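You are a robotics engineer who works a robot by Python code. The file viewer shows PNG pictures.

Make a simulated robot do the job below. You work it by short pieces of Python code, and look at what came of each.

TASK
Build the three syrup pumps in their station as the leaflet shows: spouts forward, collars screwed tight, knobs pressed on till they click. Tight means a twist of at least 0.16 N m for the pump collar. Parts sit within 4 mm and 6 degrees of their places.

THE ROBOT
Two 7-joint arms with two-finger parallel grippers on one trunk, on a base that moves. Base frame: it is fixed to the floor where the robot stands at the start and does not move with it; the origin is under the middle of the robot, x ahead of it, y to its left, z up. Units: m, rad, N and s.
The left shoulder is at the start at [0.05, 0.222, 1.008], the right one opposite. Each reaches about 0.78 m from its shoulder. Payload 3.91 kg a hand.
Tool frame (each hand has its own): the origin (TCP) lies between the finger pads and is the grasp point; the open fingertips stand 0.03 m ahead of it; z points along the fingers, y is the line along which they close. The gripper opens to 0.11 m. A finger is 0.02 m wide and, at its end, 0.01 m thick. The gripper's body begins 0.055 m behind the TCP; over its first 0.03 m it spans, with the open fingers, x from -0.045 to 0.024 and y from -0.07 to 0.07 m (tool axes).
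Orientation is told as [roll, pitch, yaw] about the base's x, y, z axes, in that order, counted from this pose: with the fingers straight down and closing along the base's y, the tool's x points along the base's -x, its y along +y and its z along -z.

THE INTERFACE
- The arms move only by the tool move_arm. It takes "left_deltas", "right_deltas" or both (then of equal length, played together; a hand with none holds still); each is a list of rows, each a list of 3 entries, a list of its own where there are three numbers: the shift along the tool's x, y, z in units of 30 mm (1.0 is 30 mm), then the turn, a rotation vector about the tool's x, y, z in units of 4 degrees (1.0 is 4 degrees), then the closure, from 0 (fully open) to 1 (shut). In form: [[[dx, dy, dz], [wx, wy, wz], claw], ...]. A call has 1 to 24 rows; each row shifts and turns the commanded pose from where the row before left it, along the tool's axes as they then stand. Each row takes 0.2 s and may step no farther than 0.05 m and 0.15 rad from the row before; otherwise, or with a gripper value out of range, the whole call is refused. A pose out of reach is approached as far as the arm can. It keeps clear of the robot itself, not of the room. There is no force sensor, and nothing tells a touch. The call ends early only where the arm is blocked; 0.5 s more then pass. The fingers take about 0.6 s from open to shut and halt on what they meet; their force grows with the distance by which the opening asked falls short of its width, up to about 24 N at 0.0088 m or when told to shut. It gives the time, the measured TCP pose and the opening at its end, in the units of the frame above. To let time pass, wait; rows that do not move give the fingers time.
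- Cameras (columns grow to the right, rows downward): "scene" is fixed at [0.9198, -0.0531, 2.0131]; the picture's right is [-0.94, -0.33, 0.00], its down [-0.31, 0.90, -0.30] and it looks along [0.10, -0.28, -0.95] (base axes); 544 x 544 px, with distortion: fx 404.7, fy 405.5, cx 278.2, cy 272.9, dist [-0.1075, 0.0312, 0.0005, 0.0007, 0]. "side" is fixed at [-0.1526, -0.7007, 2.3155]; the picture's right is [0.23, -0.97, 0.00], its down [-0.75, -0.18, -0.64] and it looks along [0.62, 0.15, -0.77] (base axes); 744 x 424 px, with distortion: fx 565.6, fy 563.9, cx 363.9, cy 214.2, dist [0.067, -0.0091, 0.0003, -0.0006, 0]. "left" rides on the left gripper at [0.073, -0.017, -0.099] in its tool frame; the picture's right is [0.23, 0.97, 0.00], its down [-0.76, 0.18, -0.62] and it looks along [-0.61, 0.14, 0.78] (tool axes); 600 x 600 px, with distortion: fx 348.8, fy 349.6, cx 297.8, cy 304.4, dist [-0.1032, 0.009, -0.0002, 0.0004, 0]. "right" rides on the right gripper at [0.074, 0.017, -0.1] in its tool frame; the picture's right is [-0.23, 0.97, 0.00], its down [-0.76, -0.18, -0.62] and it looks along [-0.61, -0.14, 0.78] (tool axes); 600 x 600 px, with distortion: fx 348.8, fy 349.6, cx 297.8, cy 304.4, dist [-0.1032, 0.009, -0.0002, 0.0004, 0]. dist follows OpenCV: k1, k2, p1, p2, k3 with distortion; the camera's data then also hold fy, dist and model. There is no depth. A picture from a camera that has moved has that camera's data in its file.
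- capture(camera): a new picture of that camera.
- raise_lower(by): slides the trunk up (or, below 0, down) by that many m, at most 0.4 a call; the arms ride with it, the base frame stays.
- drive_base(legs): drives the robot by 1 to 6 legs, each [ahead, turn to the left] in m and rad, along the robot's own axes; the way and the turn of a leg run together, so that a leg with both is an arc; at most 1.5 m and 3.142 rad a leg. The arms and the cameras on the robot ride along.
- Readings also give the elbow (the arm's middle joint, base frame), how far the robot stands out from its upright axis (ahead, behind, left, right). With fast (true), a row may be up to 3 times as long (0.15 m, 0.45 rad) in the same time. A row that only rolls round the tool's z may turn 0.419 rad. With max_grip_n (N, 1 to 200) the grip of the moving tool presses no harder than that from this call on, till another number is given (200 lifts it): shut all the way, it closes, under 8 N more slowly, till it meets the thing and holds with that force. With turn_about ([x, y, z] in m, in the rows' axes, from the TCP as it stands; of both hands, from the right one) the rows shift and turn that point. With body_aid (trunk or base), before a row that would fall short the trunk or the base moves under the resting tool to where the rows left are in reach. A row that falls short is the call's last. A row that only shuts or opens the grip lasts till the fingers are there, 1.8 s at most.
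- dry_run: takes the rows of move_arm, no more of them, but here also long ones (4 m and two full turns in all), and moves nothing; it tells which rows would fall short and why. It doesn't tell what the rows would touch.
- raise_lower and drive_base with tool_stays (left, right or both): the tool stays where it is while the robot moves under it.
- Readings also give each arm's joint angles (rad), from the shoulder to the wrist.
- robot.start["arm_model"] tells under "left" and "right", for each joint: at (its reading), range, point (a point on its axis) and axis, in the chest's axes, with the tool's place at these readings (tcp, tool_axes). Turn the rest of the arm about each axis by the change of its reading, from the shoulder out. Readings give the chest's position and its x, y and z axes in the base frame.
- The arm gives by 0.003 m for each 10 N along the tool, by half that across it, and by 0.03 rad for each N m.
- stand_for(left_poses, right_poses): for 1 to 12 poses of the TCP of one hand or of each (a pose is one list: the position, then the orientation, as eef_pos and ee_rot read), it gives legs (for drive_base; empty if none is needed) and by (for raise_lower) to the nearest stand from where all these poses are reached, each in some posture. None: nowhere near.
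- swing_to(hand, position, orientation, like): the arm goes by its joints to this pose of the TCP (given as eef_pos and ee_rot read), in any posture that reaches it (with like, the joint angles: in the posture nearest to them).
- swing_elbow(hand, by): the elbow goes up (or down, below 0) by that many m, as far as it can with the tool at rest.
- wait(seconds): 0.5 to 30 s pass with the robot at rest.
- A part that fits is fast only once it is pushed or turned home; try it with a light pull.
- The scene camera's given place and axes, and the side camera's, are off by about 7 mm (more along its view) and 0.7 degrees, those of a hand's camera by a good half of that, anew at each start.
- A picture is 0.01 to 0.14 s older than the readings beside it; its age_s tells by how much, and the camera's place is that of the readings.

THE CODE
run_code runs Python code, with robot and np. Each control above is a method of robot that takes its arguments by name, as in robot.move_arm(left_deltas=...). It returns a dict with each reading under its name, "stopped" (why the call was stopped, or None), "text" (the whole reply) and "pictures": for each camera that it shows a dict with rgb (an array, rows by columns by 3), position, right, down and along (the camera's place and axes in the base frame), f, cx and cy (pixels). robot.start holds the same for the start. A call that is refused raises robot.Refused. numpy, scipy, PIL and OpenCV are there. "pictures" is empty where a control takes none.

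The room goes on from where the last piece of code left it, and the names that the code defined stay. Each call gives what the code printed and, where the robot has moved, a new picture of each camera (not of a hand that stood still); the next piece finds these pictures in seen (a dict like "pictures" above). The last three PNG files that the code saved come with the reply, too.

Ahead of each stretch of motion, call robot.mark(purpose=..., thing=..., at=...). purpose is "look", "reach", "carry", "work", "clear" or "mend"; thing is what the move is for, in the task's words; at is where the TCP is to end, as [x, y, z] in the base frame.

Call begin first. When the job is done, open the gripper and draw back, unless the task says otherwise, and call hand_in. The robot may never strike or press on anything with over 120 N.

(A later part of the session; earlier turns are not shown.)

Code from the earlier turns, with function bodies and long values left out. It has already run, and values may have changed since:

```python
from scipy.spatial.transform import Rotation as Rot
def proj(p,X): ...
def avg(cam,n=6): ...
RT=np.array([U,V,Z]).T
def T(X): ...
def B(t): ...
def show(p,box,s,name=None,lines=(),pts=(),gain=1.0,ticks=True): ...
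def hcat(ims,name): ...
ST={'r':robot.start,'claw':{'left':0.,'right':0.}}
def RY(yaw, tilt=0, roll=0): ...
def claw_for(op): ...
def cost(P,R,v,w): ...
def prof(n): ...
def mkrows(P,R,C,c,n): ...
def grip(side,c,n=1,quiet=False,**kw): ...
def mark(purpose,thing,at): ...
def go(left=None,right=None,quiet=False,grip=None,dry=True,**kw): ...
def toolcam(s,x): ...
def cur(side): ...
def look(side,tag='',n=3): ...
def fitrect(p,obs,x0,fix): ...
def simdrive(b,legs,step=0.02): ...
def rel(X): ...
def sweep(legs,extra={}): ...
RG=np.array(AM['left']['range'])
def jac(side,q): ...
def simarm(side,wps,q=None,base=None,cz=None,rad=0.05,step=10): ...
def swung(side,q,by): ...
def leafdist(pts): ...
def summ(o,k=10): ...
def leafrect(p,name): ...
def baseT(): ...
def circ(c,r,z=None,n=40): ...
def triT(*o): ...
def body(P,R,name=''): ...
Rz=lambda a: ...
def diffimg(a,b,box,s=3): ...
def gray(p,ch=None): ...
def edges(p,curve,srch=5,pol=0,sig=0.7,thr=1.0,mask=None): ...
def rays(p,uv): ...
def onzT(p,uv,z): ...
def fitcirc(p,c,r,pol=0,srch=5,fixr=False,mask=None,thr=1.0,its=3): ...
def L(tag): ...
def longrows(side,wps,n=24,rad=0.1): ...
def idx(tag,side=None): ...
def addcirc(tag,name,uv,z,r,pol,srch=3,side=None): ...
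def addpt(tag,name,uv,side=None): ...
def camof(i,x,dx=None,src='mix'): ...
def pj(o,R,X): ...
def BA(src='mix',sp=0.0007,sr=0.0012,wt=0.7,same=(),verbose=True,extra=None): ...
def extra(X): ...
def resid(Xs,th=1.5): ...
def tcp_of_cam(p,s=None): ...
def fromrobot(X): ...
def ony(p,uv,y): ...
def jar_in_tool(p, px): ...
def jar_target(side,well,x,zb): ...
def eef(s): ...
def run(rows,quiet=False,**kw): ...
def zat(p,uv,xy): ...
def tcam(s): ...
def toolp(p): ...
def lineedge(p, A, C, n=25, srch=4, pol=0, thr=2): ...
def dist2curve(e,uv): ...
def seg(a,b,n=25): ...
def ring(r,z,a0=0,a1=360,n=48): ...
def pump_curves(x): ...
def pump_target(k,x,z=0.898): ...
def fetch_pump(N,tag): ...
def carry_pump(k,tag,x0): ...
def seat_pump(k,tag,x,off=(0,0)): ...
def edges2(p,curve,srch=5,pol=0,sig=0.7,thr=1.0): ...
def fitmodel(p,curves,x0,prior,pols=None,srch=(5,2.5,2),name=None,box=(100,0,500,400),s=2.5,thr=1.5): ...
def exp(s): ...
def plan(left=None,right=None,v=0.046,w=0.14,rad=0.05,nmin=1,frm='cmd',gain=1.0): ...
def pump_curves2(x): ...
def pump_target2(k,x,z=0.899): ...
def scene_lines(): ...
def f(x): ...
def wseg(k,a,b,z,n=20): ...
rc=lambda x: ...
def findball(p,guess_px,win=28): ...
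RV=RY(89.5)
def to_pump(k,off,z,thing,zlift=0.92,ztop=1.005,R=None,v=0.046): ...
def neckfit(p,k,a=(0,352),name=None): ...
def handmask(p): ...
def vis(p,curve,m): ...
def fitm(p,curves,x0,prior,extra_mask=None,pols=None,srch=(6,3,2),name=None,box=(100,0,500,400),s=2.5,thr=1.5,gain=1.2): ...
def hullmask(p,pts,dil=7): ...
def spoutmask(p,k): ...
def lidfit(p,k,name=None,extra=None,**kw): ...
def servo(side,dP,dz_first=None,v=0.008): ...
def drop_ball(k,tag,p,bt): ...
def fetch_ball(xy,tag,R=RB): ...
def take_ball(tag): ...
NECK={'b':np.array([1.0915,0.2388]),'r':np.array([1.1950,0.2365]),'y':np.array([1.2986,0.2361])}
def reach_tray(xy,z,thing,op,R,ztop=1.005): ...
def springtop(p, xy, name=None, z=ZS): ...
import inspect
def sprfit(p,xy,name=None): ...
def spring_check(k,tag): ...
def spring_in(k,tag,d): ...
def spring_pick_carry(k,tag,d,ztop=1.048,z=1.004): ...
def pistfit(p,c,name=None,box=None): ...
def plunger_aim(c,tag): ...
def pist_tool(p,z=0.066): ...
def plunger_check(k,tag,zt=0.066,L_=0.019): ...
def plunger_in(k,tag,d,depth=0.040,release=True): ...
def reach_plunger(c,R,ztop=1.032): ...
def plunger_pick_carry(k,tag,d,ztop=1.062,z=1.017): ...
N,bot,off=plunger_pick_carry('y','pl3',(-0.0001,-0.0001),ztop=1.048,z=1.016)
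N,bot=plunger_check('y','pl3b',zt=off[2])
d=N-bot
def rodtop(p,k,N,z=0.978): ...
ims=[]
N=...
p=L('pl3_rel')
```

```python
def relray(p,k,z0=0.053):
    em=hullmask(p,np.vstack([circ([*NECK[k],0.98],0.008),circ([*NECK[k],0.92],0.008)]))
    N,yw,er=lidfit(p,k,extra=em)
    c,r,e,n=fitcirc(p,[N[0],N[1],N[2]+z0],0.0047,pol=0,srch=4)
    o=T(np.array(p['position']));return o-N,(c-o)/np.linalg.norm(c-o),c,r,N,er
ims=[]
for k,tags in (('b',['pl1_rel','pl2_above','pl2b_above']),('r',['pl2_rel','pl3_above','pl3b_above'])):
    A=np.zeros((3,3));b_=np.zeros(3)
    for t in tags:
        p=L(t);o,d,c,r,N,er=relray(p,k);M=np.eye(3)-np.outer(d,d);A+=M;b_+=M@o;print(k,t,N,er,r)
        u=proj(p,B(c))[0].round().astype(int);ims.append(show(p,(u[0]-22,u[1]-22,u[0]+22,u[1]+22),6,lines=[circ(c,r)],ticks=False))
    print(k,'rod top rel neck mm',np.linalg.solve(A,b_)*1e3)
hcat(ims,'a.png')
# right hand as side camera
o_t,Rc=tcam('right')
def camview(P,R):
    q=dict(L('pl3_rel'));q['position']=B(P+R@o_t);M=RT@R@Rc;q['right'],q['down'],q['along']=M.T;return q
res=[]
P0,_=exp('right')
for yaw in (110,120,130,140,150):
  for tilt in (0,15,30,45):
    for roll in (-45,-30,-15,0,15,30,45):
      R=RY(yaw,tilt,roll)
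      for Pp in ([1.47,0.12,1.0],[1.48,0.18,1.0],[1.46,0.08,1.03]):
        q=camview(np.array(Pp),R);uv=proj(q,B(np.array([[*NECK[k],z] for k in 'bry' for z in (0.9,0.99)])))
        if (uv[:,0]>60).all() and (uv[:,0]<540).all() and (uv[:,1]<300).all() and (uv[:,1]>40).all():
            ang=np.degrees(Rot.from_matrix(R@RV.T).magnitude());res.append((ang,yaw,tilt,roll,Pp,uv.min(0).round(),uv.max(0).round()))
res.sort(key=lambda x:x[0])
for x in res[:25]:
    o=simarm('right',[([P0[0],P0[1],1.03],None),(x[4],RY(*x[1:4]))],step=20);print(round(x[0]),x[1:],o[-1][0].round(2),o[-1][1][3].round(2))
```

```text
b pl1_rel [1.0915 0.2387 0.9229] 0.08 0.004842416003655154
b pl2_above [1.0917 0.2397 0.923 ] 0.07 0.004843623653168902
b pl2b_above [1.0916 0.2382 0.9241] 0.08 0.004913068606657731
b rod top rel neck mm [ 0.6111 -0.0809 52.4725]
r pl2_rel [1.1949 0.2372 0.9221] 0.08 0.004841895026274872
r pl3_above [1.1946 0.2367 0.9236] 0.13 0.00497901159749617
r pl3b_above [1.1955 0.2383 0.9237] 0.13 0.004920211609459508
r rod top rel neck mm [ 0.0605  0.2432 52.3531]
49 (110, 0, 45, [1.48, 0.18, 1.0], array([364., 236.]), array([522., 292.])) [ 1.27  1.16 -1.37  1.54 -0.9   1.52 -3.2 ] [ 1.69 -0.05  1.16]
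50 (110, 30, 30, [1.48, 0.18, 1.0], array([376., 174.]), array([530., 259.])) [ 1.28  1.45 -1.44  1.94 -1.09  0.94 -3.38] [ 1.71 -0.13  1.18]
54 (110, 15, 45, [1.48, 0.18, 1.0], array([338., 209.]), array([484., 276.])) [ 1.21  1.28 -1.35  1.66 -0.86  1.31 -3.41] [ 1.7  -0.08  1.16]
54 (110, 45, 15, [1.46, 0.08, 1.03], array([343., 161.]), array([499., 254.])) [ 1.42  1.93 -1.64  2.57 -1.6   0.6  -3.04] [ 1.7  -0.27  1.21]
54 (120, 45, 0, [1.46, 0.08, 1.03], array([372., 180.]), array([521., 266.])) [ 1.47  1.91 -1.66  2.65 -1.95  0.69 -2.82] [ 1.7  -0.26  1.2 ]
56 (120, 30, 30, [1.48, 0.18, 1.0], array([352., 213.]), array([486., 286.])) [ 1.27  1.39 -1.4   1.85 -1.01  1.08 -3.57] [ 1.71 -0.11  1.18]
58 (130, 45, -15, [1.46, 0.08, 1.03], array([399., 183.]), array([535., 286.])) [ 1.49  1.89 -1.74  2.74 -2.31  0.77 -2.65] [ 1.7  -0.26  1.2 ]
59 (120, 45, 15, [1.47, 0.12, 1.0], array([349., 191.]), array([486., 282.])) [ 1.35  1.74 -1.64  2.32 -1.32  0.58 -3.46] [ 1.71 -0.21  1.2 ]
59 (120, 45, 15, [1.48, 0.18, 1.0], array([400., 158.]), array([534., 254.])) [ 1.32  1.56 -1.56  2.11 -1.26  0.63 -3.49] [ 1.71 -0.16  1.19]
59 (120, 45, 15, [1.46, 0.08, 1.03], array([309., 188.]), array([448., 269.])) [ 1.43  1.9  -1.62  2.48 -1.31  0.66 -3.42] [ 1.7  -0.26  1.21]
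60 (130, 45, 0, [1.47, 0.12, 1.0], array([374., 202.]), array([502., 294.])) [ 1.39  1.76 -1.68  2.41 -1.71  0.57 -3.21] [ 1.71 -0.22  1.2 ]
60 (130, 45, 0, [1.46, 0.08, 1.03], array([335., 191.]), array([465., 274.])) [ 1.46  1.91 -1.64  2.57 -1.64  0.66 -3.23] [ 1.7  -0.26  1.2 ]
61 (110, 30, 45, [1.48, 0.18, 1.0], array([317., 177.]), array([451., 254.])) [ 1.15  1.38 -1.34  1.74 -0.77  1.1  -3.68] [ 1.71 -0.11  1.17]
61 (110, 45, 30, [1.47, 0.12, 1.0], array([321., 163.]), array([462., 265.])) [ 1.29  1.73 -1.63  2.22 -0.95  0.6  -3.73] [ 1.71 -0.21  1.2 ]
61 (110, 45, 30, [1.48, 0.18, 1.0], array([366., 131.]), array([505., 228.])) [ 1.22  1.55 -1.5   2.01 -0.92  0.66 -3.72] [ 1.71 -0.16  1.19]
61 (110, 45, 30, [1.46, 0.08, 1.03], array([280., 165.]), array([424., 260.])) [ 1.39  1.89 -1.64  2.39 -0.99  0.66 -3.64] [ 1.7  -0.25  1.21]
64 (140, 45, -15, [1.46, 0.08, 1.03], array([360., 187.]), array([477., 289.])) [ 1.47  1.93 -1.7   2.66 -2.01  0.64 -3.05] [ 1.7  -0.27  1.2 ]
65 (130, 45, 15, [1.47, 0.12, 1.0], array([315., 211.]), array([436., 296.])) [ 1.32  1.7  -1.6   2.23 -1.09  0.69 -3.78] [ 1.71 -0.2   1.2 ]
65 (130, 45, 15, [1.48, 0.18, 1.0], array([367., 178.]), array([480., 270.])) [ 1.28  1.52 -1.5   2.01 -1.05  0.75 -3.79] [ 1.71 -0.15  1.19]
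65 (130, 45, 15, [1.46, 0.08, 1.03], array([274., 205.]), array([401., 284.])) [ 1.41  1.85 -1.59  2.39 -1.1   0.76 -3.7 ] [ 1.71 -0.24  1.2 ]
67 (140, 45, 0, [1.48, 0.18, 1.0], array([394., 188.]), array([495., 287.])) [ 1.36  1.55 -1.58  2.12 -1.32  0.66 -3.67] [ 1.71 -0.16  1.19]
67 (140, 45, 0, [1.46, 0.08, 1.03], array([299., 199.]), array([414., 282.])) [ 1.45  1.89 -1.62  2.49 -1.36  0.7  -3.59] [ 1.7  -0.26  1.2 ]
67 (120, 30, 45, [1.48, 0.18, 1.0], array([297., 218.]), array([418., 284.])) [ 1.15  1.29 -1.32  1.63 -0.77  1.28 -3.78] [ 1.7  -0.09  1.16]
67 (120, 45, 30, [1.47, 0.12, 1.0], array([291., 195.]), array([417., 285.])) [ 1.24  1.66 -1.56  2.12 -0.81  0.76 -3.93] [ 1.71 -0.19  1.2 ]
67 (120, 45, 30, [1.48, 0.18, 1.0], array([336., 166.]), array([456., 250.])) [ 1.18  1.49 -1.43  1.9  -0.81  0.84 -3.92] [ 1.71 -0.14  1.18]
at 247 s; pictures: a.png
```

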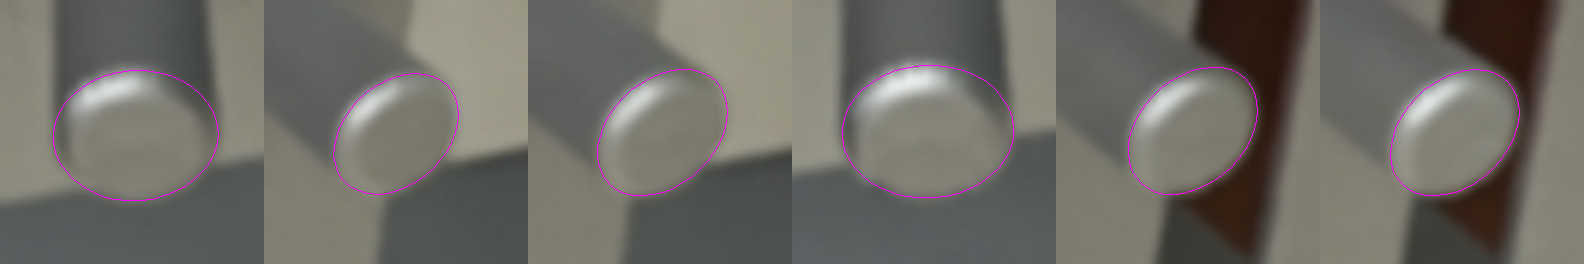

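```python
print(RG)
def fingermask(side,op):
    q=toolp(L('pl3_rel' if side=='right' else 'side0'));m=np.zeros((600,600),bool)
    for s in(-1,1):
        pts=np.array([[x,s*y,z] for x in(-.011,.011) for z,ys in((0.029,(op/2,op/2+.01)),(-0.055,(op/2,op/2+.022))) for y in ys]);m|=hullmask(q,pts,dil=9)
    m|=hullmask(q,np.array([[x,y,z] for x in(-.045,.024) for y in(-.07,.07) for z in(-.055,-.07)]),dil=9);m[400:]=True
    return m
FM={op:fingermask('right',op) for op in (0.03,0.055)}
tg=B(np.array([[NECK[k][0]+a,NECK[k][1]+b,z] for k in 'bry' for z in (0.9,0.93,0.96,1.0) for a,b in((0,0),(.025,.02),(-.025,-.02))]))
res=[]
for yaw in (95,105,115,125):
  for tilt in (30,37,45,52):
    for roll in (-10,0,10,20):
      R=RY(yaw,tilt,roll)
      for Pp in ([1.47,0.12,1.0],[1.45,0.1,1.02],[1.46,0.08,1.03],[1.44,0.07,1.02],[1.42,0.06,1.02],[1.44,0.11,1.04]):
        q=camview(np.array(Pp),R);uv=proj(q,tg).round().astype(int)
        if (uv>25).all() and (uv<570).all() and not FM[0.055][uv[:,1],uv[:,0]].any():
            ang=np.degrees(Rot.from_matrix(R@RV.T).magnitude());res.append((ang,yaw,tilt,roll,Pp,uv.min(0),uv.max(0)))
res.sort(key=lambda x:x[0]);print(len(res))
for x in res[:40]:
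    o=simarm('right',[([P0[0],P0[1],1.03],None),(x[4],RY(*x[1:4]))],step=25);q=o[-1][0]
    if q[6]>-2.85: print(round(x[0]),x[1:],q.round(2),o[-1][1][3].round(2))
```

```text
[[-1.1519  2.9671]
 [-0.4014  2.5656]
 [-2.5656  2.5656]
 [ 0.0349  2.5133]
 [-2.8623  2.8623]
 [-2.0071  2.0071]
 [-3.002   3.002 ]]
0
at 247 s; pictures: none, as the robot has not moved
```

```python
FM[0.11]=fingermask('right',0.11);FM[0.085]=fingermask('right',0.085)
tg=B(np.array([[NECK[k][0]+a,NECK[k][1]+b,z] for k in 'bry' for z in (0.905,0.93,0.96,0.99) for a,b in((0,0),(.015,.015),(-.015,-.015))]))
res=[]
for yaw in (80,90,100,110,120,130):
  for tilt in (20,30,40,50,60):
    for roll in (-15,0,15,30):
      R=RY(yaw,tilt,roll)
      for Pp in [[u,v,z] for u in(1.40,1.46,1.52) for v in(0.08,0.14,0.2) for z in(0.98,1.04,1.08)]:
        if np.hypot(Pp[0]-1.2986,Pp[1]-0.236)<0.19: continue
        q=camview(np.array(Pp),R);uv=proj(q,tg).round().astype(int)
        if (uv>25).all() and (uv<575).all():
          for op in (0.03,0.055,0.085,0.11):
            if not FM[op][uv[:,1],uv[:,0]].any():
              ang=np.degrees(Rot.from_matrix(R@RV.T).magnitude());res.append((ang,yaw,tilt,roll,Pp,op,uv.min(0),uv.max(0)));break
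res.sort(key=lambda x:x[0]);print(len(res));n=0
import time;t0=time.time()
for x in res:
    o=simarm('right',[([P0[0],P0[1],1.03],None),(x[4],RY(*x[1:4]))],step=50);q=o[-1][0]
    if q[6]>-2.9 and q[3]<2.45: print(round(x[0]),x[1:],q.round(2),o[-1][1][3].round(2));n+=1
    if n>25 or time.time()-t0>20: break
```

```text
code116:10: RuntimeWarning: invalid value encountered in cast
  q=camview(np.array(Pp),R);uv=proj(q,tg).round().astype(int)
234
36 (90, 20, 30, [1.52, 0.08, 1.08], 0.03, array([372, 121]), array([556, 239])) [ 1.55  1.86 -1.4   2.27 -1.08  1.19 -2.9 ] [ 1.71 -0.25  1.2 ]
67 (90, 60, 30, [1.52, 0.08, 0.98], 0.03, array([388,  68]), array([570, 208])) [ 0.86  1.98 -1.67  2.34 -2.3  -0.29 -2.58] [ 1.7  -0.26  1.25]
67 (120, 60, 0, [1.52, 0.08, 0.98], 0.03, array([400, 155]), array([561, 251])) [ 1.05  2.   -1.77  2.4  -2.39 -0.09 -2.74] [ 1.69 -0.28  1.24]
67 (110, 60, 15, [1.52, 0.08, 0.98], 0.03, array([374, 129]), array([536, 240])) [ 0.16  2.11 -1.12  2.36 -2.01 -0.52 -2.87] [ 1.71 -0.18  1.26]
at 247 s; pictures: none, as the robot has not moved
```

```python
rng=np.random.default_rng(0);res=[];t0=time.time()
while time.time()-t0<12:
    yaw,tilt,roll=rng.uniform(70,125),rng.uniform(0,45),rng.uniform(0,40);Pp=np.array([rng.uniform(1.38,1.55),rng.uniform(0.05,0.25),rng.uniform(0.96,1.1)])
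    if np.hypot(Pp[0]-1.2986,Pp[1]-0.236)<0.185: continue
    R=RY(yaw,tilt,roll);q=camview(Pp,R);uv=proj(q,tg)
    if not((uv>20).all() and (uv<580).all()): continue
    uv=uv.round().astype(int)
    if FM[0.03][uv[:,1],uv[:,0]].any(): continue
    o=simarm('right',[([P0[0],P0[1],1.03],None),(Pp,R)],step=67);qq=o[-1][0]
    if qq[6]>-2.87 and qq[3]<2.43: res.append((np.linalg.norm(T(q['position'])-[1.195,0.237,0.93]),round(yaw),round(tilt),round(roll),Pp.round(3),T(q['position']).round(2),qq.round(2)))
res.sort(key=lambda x:x[0])
for x in res[:8]: print(x)
ps=avg('scene',4)
CO=[(0.892,0.003),(0.791,0.009),(0.675,0.0935)];KN=[(1.147,0.008),(0.697,-0.007),(0.606,0.0)]
show(ps,(270,230,470,420),5,'a.png',lines=[circ(c,0.025,0.78) for c in CO]+[circ(c,0.018,0.787) for c in KN],gain=1.3)
print(ST['r']['left_joint angles'])
```

```text
(np.float64(0.3965423796518625), 122, 42, 10, array([1.475, 0.178, 0.989]), array([1.55, 0.07, 1.02]), array([ 1.47,  1.23, -1.56,  2.17, -1.76,  1.03, -2.6 ]))
(np.float64(0.3978206730292288), 109, 39, 28, array([1.475, 0.181, 0.986]), array([1.55, 0.08, 1.01]), array([ 1.41,  1.26, -1.5 ,  2.09, -1.58,  0.96, -2.68]))
(np.float64(0.39846883251670784), 121, 43, 9, array([1.475, 0.173, 0.995]), array([1.54, 0.07, 1.02]), array([ 1.48,  1.25, -1.56,  2.2 , -1.79,  1.02, -2.56]))
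(np.float64(0.39944221680541087), 82, 39, 38, array([1.449, 0.108, 1.017]), array([ 1.49, -0.01,  1.04]), array([ 1.45,  1.37, -1.53,  2.39, -1.83,  0.95, -2.14]))
(np.float64(0.39946896845814694), 102, 44, 27, array([1.481, 0.178, 1.011]), array([1.54, 0.07, 1.03]), array([ 1.45,  1.3 , -1.51,  2.18, -1.69,  0.95, -2.53]))
(np.float64(0.3994959494553124), 86, 25, 37, array([1.467, 0.144, 1.01 ]), array([1.51, 0.03, 1.06]), array([ 1.44,  1.28, -1.48,  2.18, -1.55,  1.05, -2.34]))
(np.float64(0.4014511176656907), 100, 28, 37, array([1.483, 0.217, 1.022]), array([1.55, 0.12, 1.07]), array([ 1.43,  1.17, -1.43,  1.92, -1.39,  1.12, -2.69]))
(np.float64(0.4027257231280964), 98, 34, 37, array([1.477, 0.173, 1.004]), array([1.54, 0.07, 1.04]), array([ 1.41,  1.28, -1.47,  2.09, -1.5 ,  0.99, -2.61]))
[2.162, 1.909, -2.014, 2.367, 1.876, -1.288, -0.63]
at 247 s; pictures: a.png
```

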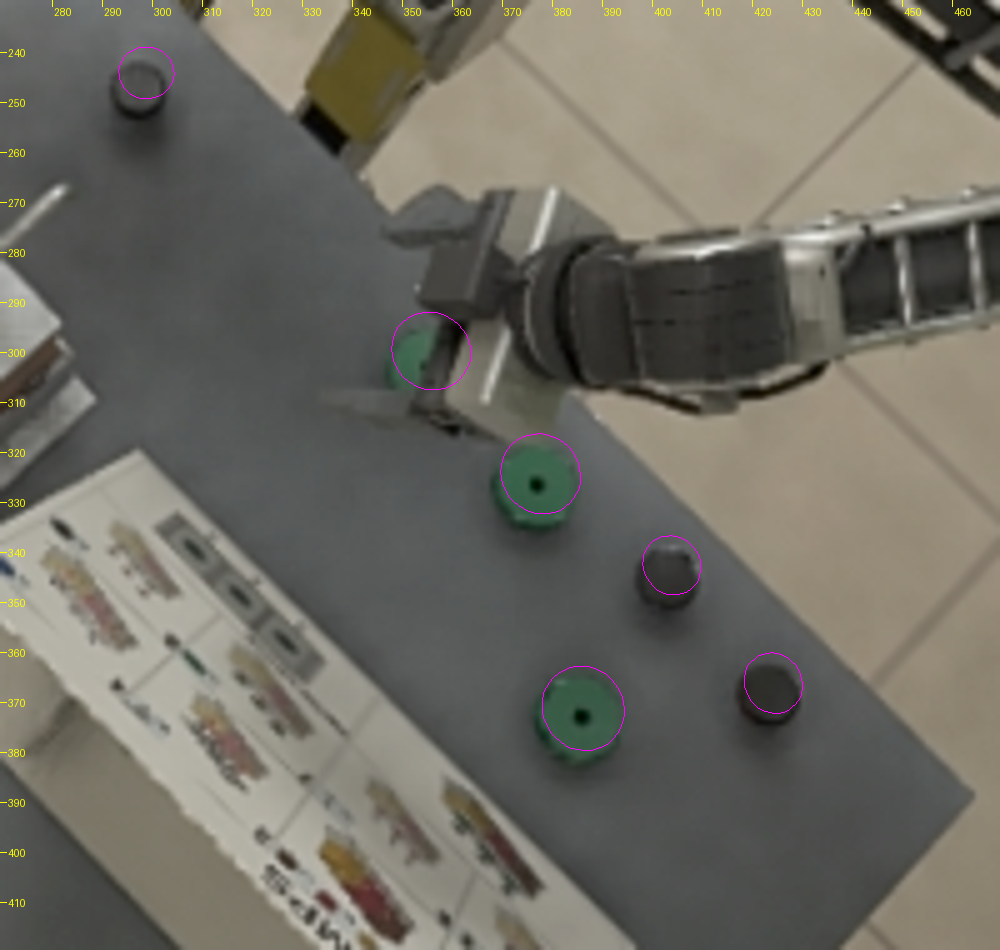

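```python
res=[];t0=time.time()
while time.time()-t0<20:
    yaw,tilt,roll=rng.uniform(60,125),rng.uniform(0,45),rng.uniform(0,40);Pp=np.array([rng.uniform(1.38,1.55),rng.uniform(0.05,0.25),rng.uniform(0.96,1.1)])
    if np.hypot(Pp[0]-1.2986,Pp[1]-0.236)<0.185: continue
    R=RY(yaw,tilt,roll);q=camview(Pp,R);uv=proj(q,tg)
    if not((uv>20).all() and (uv<580).all()): continue
    uv=uv.round().astype(int)
    if FM[0.03][uv[:,1],uv[:,0]].any(): continue
    o=simarm('right',[([P0[0],P0[1],1.03],None),(Pp,R)],step=50);qq=o[-1][0]
    if qq[6]>-2.9 and qq[3]<2.45: res.append((round(np.linalg.norm(T(q['position'])-[1.195,0.237,0.93]),3),round(yaw),round(tilt),round(roll),Pp.round(3),T(q['position']).round(2),qq.round(2)))
res.sort(key=lambda x:x[0])
for x in res[:8]: print(x)
for c,k in zip(CO,'ybr'):
    o=simarm('left',[([c[0],c[1],0.92],RY(90)),([c[0],c[1],0.792],RY(90)),([c[0],c[1],0.95],RY(90)),([1.0,0.08,1.03],RY(120)),([*NECK[k],1.03],RY(157)),([*NECK[k],0.94],RY(157)),([*NECK[k],0.94],RY(22))],step=20);print(k);summ(o,10)
```

```text
(np.float64(0.388), 84, 35, 36, array([1.444, 0.121, 1.011]), array([1.48, 0.  , 1.04]), array([ 1.3 ,  1.71, -1.59,  2.43, -1.65,  0.52, -2.58]))
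(np.float64(0.399), 86, 21, 34, array([1.456, 0.138, 1.032]), array([1.5 , 0.03, 1.09]), array([ 1.39,  1.58, -1.45,  2.25, -1.31,  0.9 , -2.65]))
(np.float64(0.399), 88, 45, 35, array([1.455, 0.11 , 0.993]), array([ 1.5 , -0.01,  1.01]), array([ 1.15,  1.79, -1.62,  2.44, -1.71,  0.26, -2.82]))
(np.float64(0.409), 81, 21, 39, array([1.468, 0.145, 1.045]), array([1.51, 0.04, 1.1 ]), array([ 1.37,  1.63, -1.43,  2.21, -1.2 ,  0.85, -2.71]))
(np.float64(0.411), 89, 30, 34, array([1.465, 0.142, 1.047]), array([1.51, 0.03, 1.09]), array([ 1.4 ,  1.66, -1.46,  2.28, -1.29,  0.8 , -2.81]))
(np.float64(0.413), 91, 36, 30, array([1.467, 0.122, 1.026]), array([1.51, 0.01, 1.06]), array([ 1.38,  1.75, -1.55,  2.38, -1.46,  0.66, -2.83]))
(np.float64(0.418), 91, 29, 28, array([1.463, 0.116, 1.04 ]), array([1.5 , 0.  , 1.09]), array([ 1.44,  1.71, -1.49,  2.39, -1.42,  0.86, -2.69]))
(np.float64(0.42), 90, 15, 37, array([1.47 , 0.159, 1.058]), array([1.52, 0.06, 1.13]), array([ 1.4 ,  1.49, -1.36,  2.04, -1.08,  1.1 , -2.82]))
y
[0.9044 0.0769 1.048 ] elb [ 0.6845 -0.2237  1.1428] leaf 0.341 q [ 2.16  1.91 -2.01  2.37  1.88 -1.29 -0.63]  
[0.8932 0.0102 0.9217] elb [ 0.6746 -0.1657  1.1797] leaf 0.315 q [ 1.88  1.65 -2.3   2.54  1.2  -1.36  0.96] LIM 
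[0.892  0.003  0.8173] elb [ 0.6837 -0.0929  1.1827] leaf 0.269 q [ 1.62  1.38 -2.52  2.34  0.86 -0.96  1.2 ]  
[0.9005 0.0091 0.9436] elb [ 0.6746 -0.1645  1.18  ] leaf 0.327 q [ 1.95  1.65 -2.27  2.58  1.28 -1.43  0.98] LIM 
[1.0173 0.0884 1.0274] elb [0.7463 0.0095 1.2781] leaf 0.307 q [ 2.07  0.94 -2.02  2.36  1.75 -1.35  1.88]  
[1.2723 0.2223 1.0276] elb [1.0093 0.1183 1.2757] leaf 0.312 q [ 1.87 -0.04 -1.9   1.29  1.96 -1.34  2.43]  
[1.2986 0.2361 0.9512] elb [1.0475 0.1206 1.2246] leaf 0.284 q [ 1.7  -0.17 -1.98  1.09  1.89 -1.26  2.38]  
[1.2986 0.2361 0.94  ] elb [1.0417 0.1235 1.1982] leaf 0.267 q [ 1.6  -0.15 -1.87  1.08  1.74 -1.32  0.04]  
b
[0.9044 0.0769 1.048 ] elb [ 0.6845 -0.2237  1.1428] leaf 0.341 q [ 2.16  1.91 -2.01  2.37  1.88 -1.29 -0.63]  
[0.8017 0.0154 0.9237] elb [ 0.6881 -0.2468  1.1545] leaf 0.309 q [ 1.9   1.95 -2.17  2.35  1.28 -1.45  0.48]  
[0.791  0.009  0.8173] elb [ 0.6781 -0.2044  1.1655] leaf 0.262 q [ 1.85  1.78 -2.56  2.15  1.08 -1.02  0.56] LIM 
[0.8069 0.0144 0.948 ] elb [ 0.6888 -0.2486  1.1531] leaf 0.322 q [ 1.92  1.96 -2.09  2.39  1.34 -1.53  0.49]  
[0.9908 0.0836 1.0246] elb [ 0.7233 -0.0156  1.2591] leaf 0.306 q [ 2.03  1.07 -1.99  2.39  1.71 -1.41  1.81]  
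[1.0811 0.2207 1.0244] elb [0.8344 0.0847 1.2775] leaf 0.239 q [ 1.92  0.56 -1.96  1.77  1.83 -1.33  2.31]  
[1.0915 0.2388 0.9512] elb [0.8562 0.1043 1.2408] leaf 0.185 q [ 1.77  0.48 -2.02  1.65  1.73 -1.21  2.29]  
[1.0915 0.2388 0.94  ] elb [0.8522 0.1052 1.2204] leaf 0.177 q [ 1.69  0.5  -1.95  1.65  1.66 -1.25 -0.05]  
r
[0.9044 0.0769 1.048 ] elb [ 0.6845 -0.2237  1.1428] leaf 0.341 q [ 2.16  1.91 -2.01  2.37  1.88 -1.29 -0.63]  
[0.6947 0.0921 0.9257] elb [ 0.6761 -0.1905  1.1717] leaf 0.242 q [ 1.95  1.75 -2.15  1.83  1.45 -1.38  0.14]  
[0.675  0.0935 0.8173] elb [ 0.6762 -0.1336  1.1854] leaf 0.187 q [ 1.78  1.53 -2.44  1.59  1.56 -0.9   0.08]  
[0.6974 0.0926 0.9504] elb [ 0.6766 -0.1939  1.1693] leaf 0.254 q [ 1.99  1.77 -2.11  1.86  1.46 -1.48  0.14]  
[0.9912 0.0864 1.0261] elb [ 0.7244 -0.0144  1.2606] leaf 0.305 q [ 2.04  1.06 -2.    2.38  1.72 -1.41  1.8 ]  
[1.1751 0.2205 1.0263] elb [0.9148 0.1134 1.2804] leaf 0.277 q [ 1.89  0.28 -1.91  1.6   1.88 -1.33  2.42]  
[1.195  0.2365 0.9512] elb [0.9455 0.1275 1.2372] leaf 0.236 q [ 1.74  0.17 -1.98  1.46  1.79 -1.22  2.4 ]  
[1.195  0.2365 0.94  ] elb [0.9395 0.1294 1.211 ] leaf 0.223 q [ 1.64  0.2  -1.89  1.45  1.68 -1.28  0.06]
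at 247 s; pictures: none, as the robot has not moved
```

```python
RP=RY(86,22,33);PP=np.array([1.478,0.125,1.035])
wr=[([P0[0],P0[1],1.028],None),(PP,RP)]
o=simarm('right',wr,step=20,rad=0.018);summ(o,5)
q=camview(PP,RP);uv=proj(q,tg).round().astype(int);print(uv.min(0),uv.max(0),FM[0.03][uv[:,1],uv[:,0]].mean())
wl=[([0.893,0.045,0.915],RY(80),claw_for(0.075)),([CO[0][0],CO[0][1],0.828],RY(80))]
o=simarm('left',wl,step=20);summ(o,4)
rows=plan(left=wl,right=wr,rad=0.018);print(len(rows['left_deltas']));print(robot.dry_run(**rows)['text'])
```

```text
[1.2998 0.236  0.9623] elb [1.5484 0.0913 1.1808] leaf 0.362 q [ 1.52  0.5  -1.65  1.63 -1.62  1.47 -2.02]  
[1.3001 0.2355 0.9951] elb [1.5501 0.0909 1.1963] leaf 0.374 q [ 1.58  0.51 -1.61  1.65 -1.57  1.53 -2.02]  
[1.3091 0.2296 1.0273] elb [1.5596 0.0855 1.2113] leaf 0.398 q [ 1.63  0.55 -1.58  1.68 -1.52  1.59 -2.02]  
[1.3891 0.18   1.0315] elb [ 1.6744 -0.0256  1.1933] leaf 0.535 q [ 1.55  1.09 -1.49  2.12 -1.57  1.29 -2.15]  
[1.478 0.125 1.035] elb [ 1.7144 -0.1951  1.1992] leaf 0.680 q [ 1.42  1.68 -1.48  2.27 -1.27  0.9  -2.74]  
[368  84] [584 234] 0.0
[0.9044 0.0769 1.048 ] elb [ 0.6845 -0.2237  1.1428] leaf 0.341 q [ 2.16  1.91 -2.01  2.37  1.88 -1.29 -0.63]  
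[0.8999 0.0641 0.9948] elb [ 0.6806 -0.2146  1.1573] leaf 0.332 q [ 2.04  1.85 -2.08  2.47  1.54 -1.27 -0.08]  
[0.8957 0.0519 0.9452] elb [ 0.6746 -0.1633  1.1814] leaf 0.304 q [ 1.94  1.65 -2.22  2.47  1.31 -1.3   0.51]  
[0.8933 0.0374 0.9023] elb [ 0.677  -0.1265  1.1906] leaf 0.281 q [ 1.84  1.51 -2.32  2.43  1.2  -1.25  0.82]  
[0.8924 0.0198 0.8628] elb [ 0.6781 -0.1195  1.187 ] leaf 0.277 q [ 1.73  1.48 -2.41  2.41  1.04 -1.12  0.89]  
[0.892 0.003 0.828] elb [ 0.6809 -0.1051  1.1826] leaf 0.275 q [ 1.62  1.43 -2.48  2.37  0.89 -1.01  0.99]  
12
every row is in reach
at 247 s; pictures: scene, side
```

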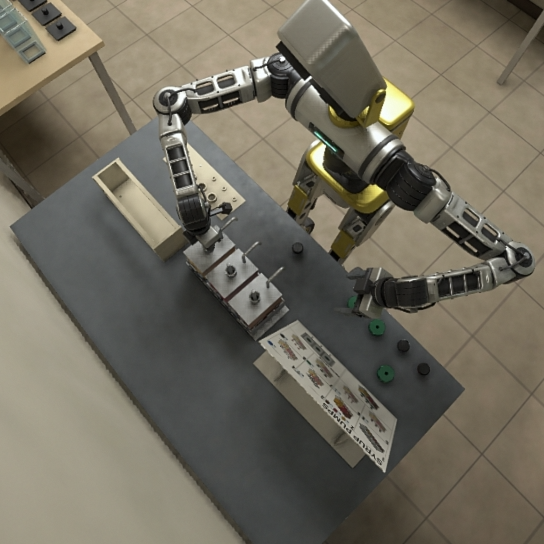

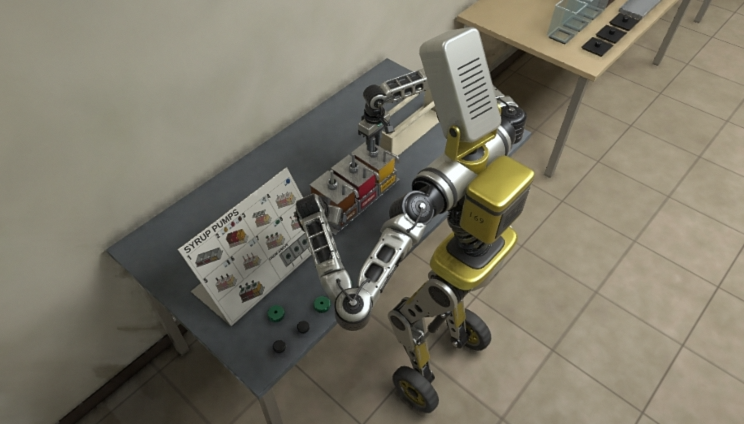

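```python
look('left','rods_L')
wr=[([P0[0],P0[1],1.032],None),(PP,RP)]
mark('reach','pump collar',[*CO[0],0.792])
go(left=wl,right=wr,rad=0.018)
p=look('left','c1_pre');pr=look('right','park_R');P,R=cur('left');print(P)
c,r,e,n=fitcirc(p,[*CO[0],0.780],0.0053,pol=1,srch=14);print(c,r,e,n,(c-P)*1e3)
show(p,(180,120,420,340),4.5,'a.png',lines=[circ(c,r),circ(c,0.025),circ(c,0.025,0.76)],gain=1.3)
show(pr,(340,60,600,260),5,'b.png',gain=1.2)
```

```text
left at [0.8917 0.0041 0.8278] yaw 80.1 tilt [0.0003 0.002 ] op 0.0744 | err mm [-0.3  1.1 -0.2] mrad [ 2. -0.  2.] q [1.433, 1.454, -2.274, 2.365, 0.888, -1.035, 0.96]
right at [1.4768 0.1261 1.0368] yaw 86.0 tilt [-0.5245  0.3527] op 0.0305 | err mm [-1.2  1.1  1.8] mrad [2. 4. 1.] q [1.401, 1.677, -1.456, 2.267, -1.267, 0.902, -2.738]
[0.8924 0.0059 0.8267]
[0.8898 0.0055 0.78  ] 0.005488014450793397 0.027844459929570083 73 [ -2.6106  -0.4017 -46.6698]
at 250 s; pictures: scene, right, left, side, a.png, b.png
```

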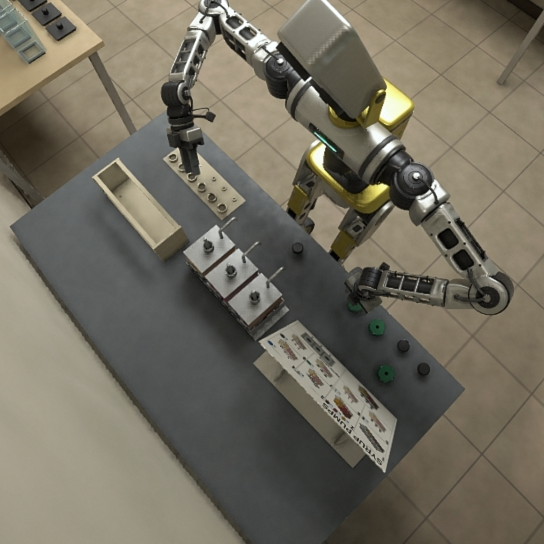

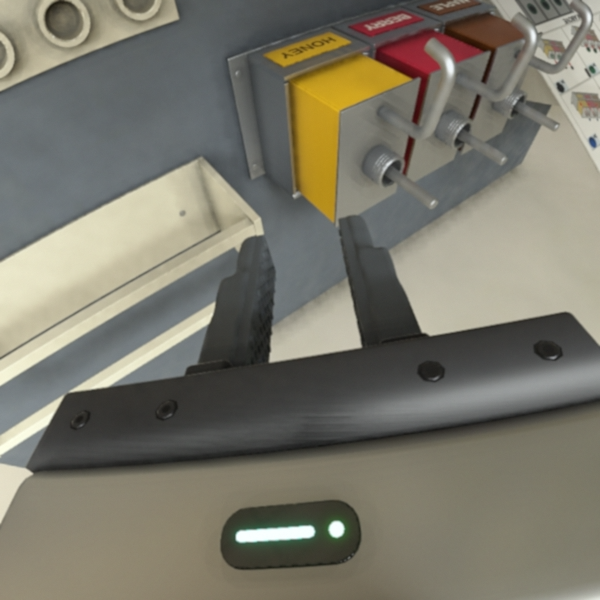

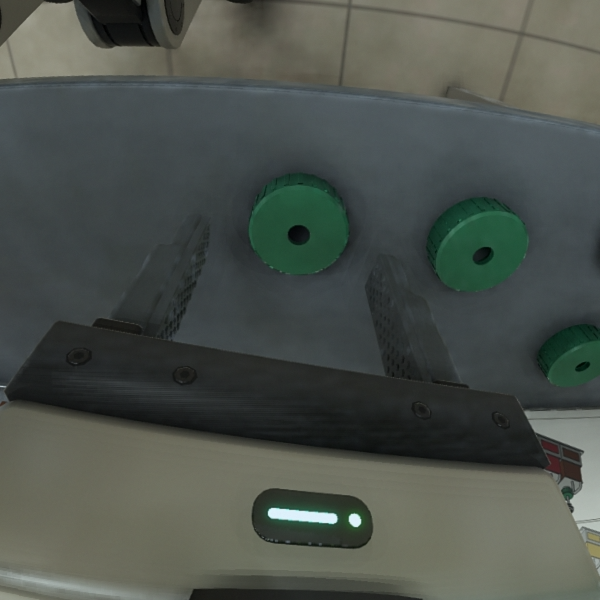

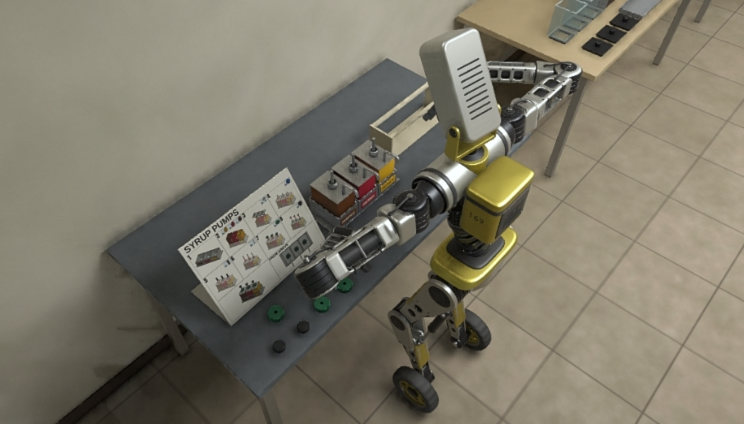

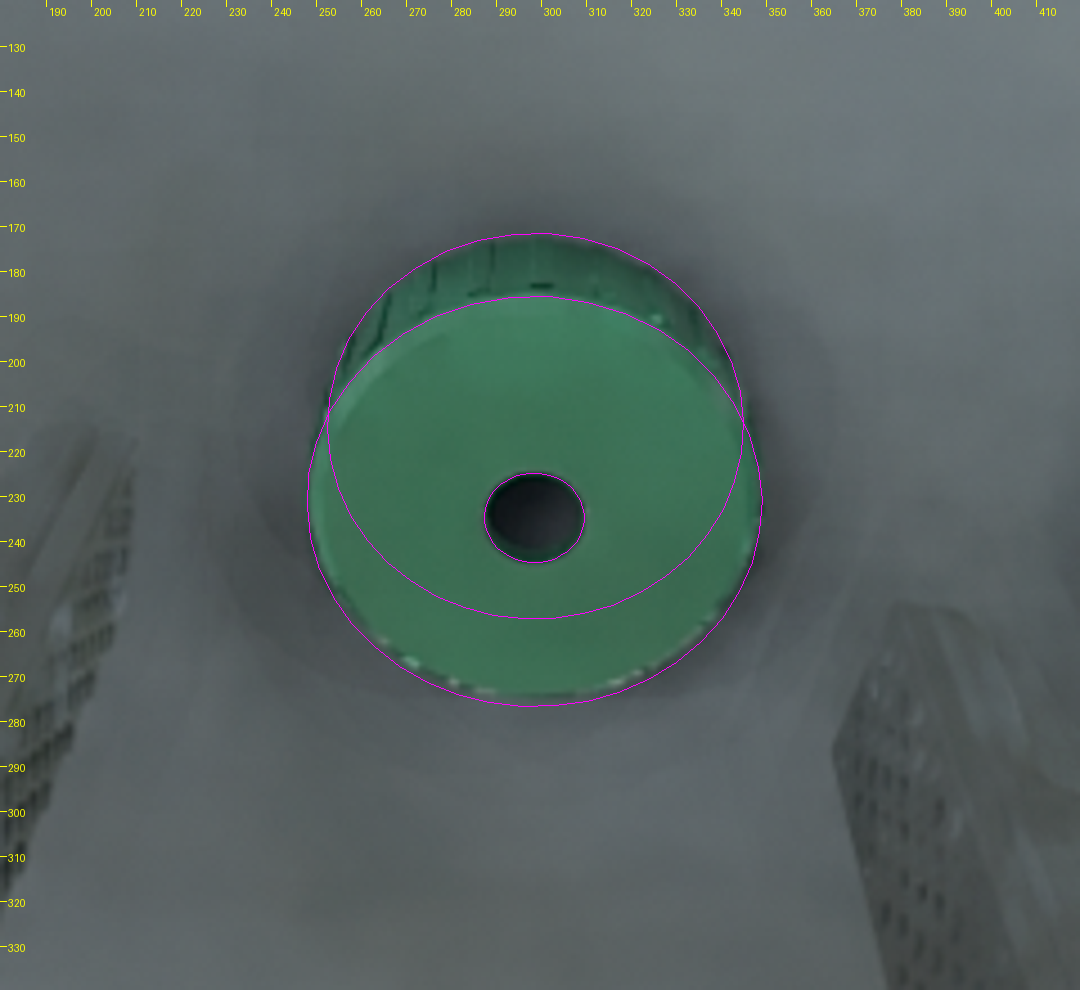

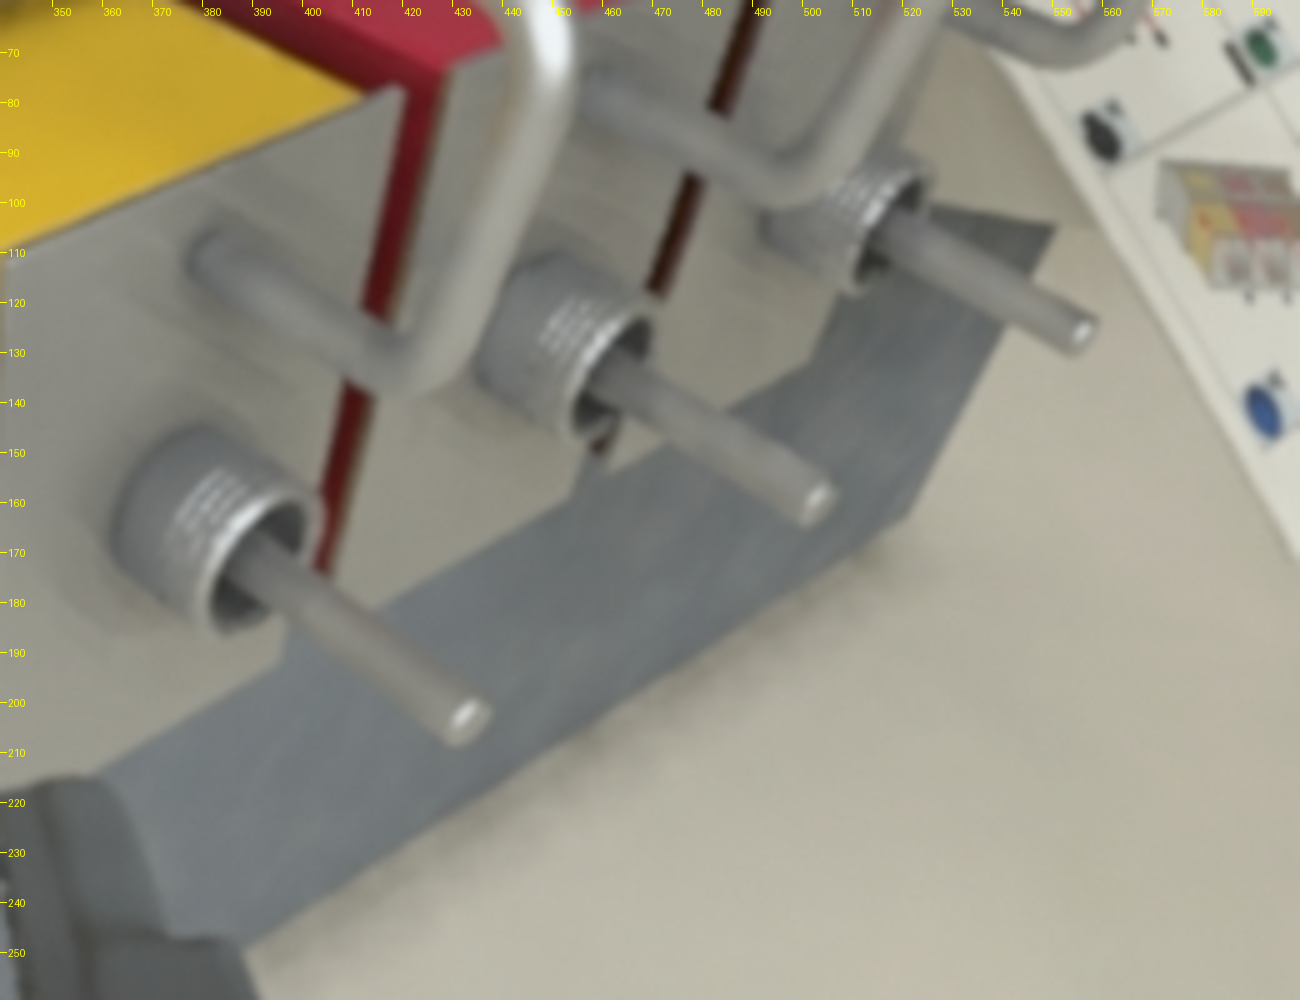

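```python
servo('left',[-0.0023,-0.0002,0.7928-0.8272],v=0.014)
r=grip('left',1.0,max_grip_n=12)
p=look('left','c1_grip');P,R=cur('left');print(P)
c,r_,e,n=fitcirc(p,[P[0],P[1],0.780],0.0055,pol=1,srch=8);off=R.T@(c-P);print(c,r_,e,n,'off tool',off*1e3)
show(p,(180,140,420,360),4.5,'a.png',lines=[circ(c,r_),circ(c,0.025),circ(c,0.025,0.76)],gain=1.3)
```

```text
left at [0.892  0.0035 0.793 ] yaw 80.1 tilt [0.0003 0.002 ] op 0.0744 | err mm [ 2.3  0.7 -0.6] mrad [ 2. -0.  2.] q 
left at [0.8917 0.0028 0.7942] yaw 80.1 tilt [0.0003 0.002 ] op 0.0495 | err mm [2.  0.  0.6] mrad [ 2. -0.  2.] q [1.206, 1.379, -2.155, 2.265, 0.801, -0.956, 1.014]
[0.8909 0.0045 0.7959]
[0.8911 0.0063 0.78  ] 0.0056230376733105245 0.03350177405993162 73 off tool [-1.8322  0.0346 15.862 ]
at 253 s; pictures: scene, left, side, a.png
```

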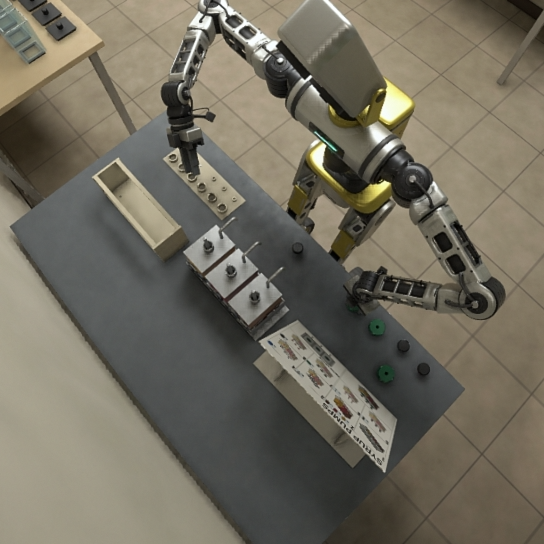

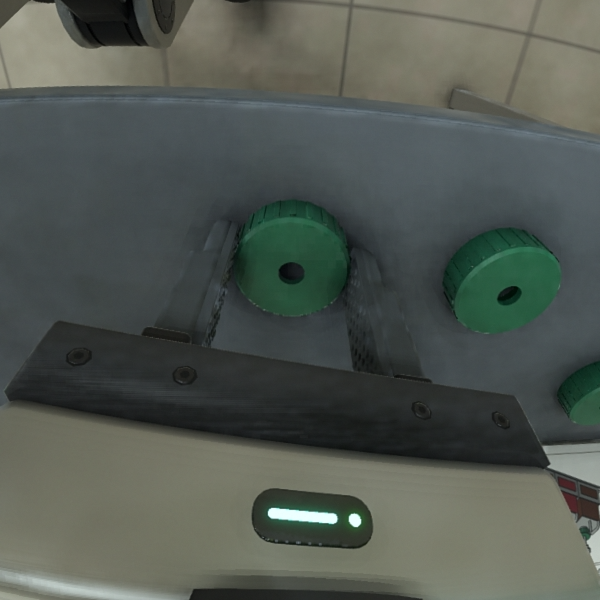

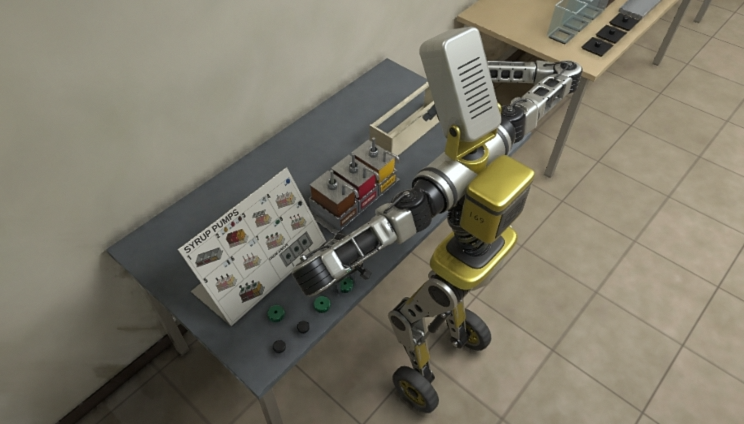

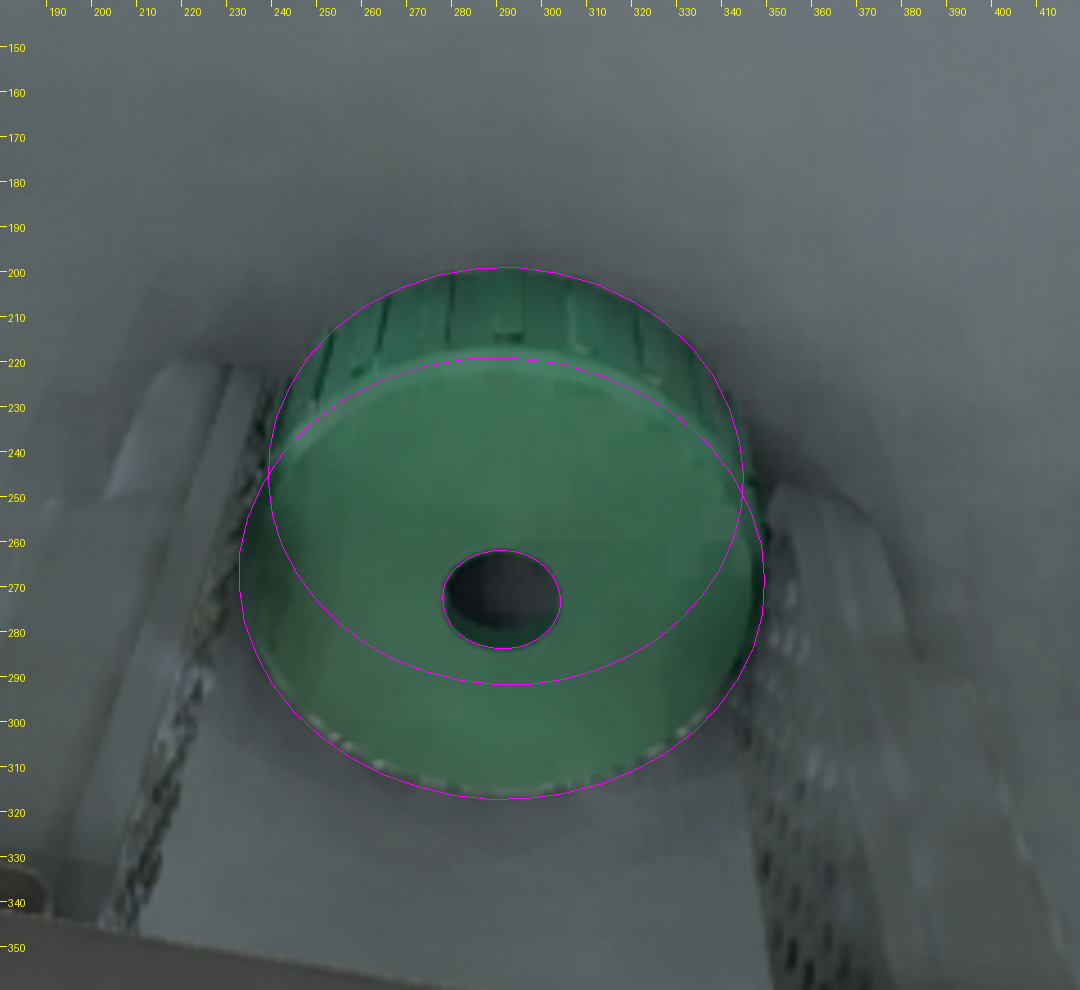

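```python
Y0,Y1=156.,24.
def collar_carry(k,offx,z=1.018,via=None,sim=False):
    P,_=exp('left');R=RY(Y0);Pt=np.array([*NECK[k],z]);Pt[:2]-=(R@[offx,0,0])[:2]
    wp=[([P[0],P[1]+0.004,0.85],None)]+(via or [([0.96,0.085,0.96],RY(100)),([1.05,0.14,1.037],RY(125))])+[([Pt[0],Pt[1],1.037],R),(Pt,R)]
    if sim: summ(simarm('left',wp,step=20,rad=0.05),5);return
    mark('carry','pump collar',Pt);go(left=wp,rad=[0.03]+[0.06]*(len(wp)-3)+[0.015])
collar_carry('y',-0.001,sim=True)
```

```text
[0.8907 0.0027 0.7936] elb [ 0.6856 -0.0959  1.1612] leaf 0.258 q [ 1.21  1.38 -2.15  2.26  0.8  -0.96  1.01]  
[0.8902 0.0047 0.8218] elb [ 0.6809 -0.113   1.1718] leaf 0.270 q [ 1.27  1.45 -2.12  2.34  0.87 -1.03  0.95]  
[0.8982 0.0158 0.8587] elb [ 0.6792 -0.1196  1.179 ] leaf 0.279 q [ 1.35  1.48 -2.06  2.41  1.   -1.14  0.91]  
[0.9248 0.0459 0.905 ] elb [ 0.6854 -0.0892  1.183 ] leaf 0.276 q [ 1.47  1.39 -1.94  2.43  1.19 -1.29  1.13]  
[0.9607 0.082  0.9558] elb [ 0.7033 -0.0392  1.1948] leaf 0.270 q [ 1.59  1.22 -1.81  2.38  1.41 -1.41  1.37]  
[1.005  0.1125 0.9985] elb [0.7351 0.0129 1.2121] leaf 0.269 q [ 1.67  1.01 -1.72  2.28  1.57 -1.49  1.68]  
[1.0674 0.1458 1.0338] elb [0.7899 0.0666 1.2324] leaf 0.280 q [ 1.73  0.75 -1.66  2.1   1.68 -1.53  1.97]  
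[1.1748 0.1878 1.037 ] elb [0.8947 0.1187 1.2385] leaf 0.274 q [ 1.72  0.35 -1.65  1.74  1.7  -1.52  2.28]  
[1.2748 0.2262 1.0363] elb [1.0034 0.1283 1.2349] leaf 0.284 q [ 1.7  -0.01 -1.65  1.27  1.72 -1.53  2.45]  
[1.2995 0.2357 1.0275] elb [1.0333 0.1245 1.2276] leaf 0.288 q [ 1.68 -0.12 -1.66  1.12  1.71 -1.53  2.4 ]  
[1.2995 0.2357 1.018 ] elb [1.0333 0.125  1.2228] leaf 0.284 q [ 1.66 -0.12 -1.67  1.12  1.7  -1.51  2.4 ]
at 253 s; pictures: none, as the robot has not moved
```

```python
collar_carry('y',-0.001)
p=look('left','c1_above');pr=look('right','c1_above_R');P,R=cur('left');print(P)
em=hullmask(p,np.vstack([circ(P,0.028,P[2]-0.012),circ(P,0.028,P[2]-0.036),circ([*NECK['y'],0.92],0.017)]))
N,yw,er=lidfit(p,'y',name='a.png',extra=em);print(N,yw,er)
show(pr,(340,100,540,280),5,'b.png',gain=1.2)
```

```text
left at [1.2999 0.2362 1.0162] yaw 156.0 tilt [-0.0006  0.0036] op 0.0495 | err mm [ 0.4  0.5 -1.8] mrad [ 4.  1. -0.] q [1.635, -0.117, -1.639, 1.114, 1.658, -1.531, 2.4]
[1.3011 0.2366 1.0169]
[1.3    0.2368 0.9238] -0.11 0.1
at 257 s; pictures: scene, left, side, a.png, b.png
```

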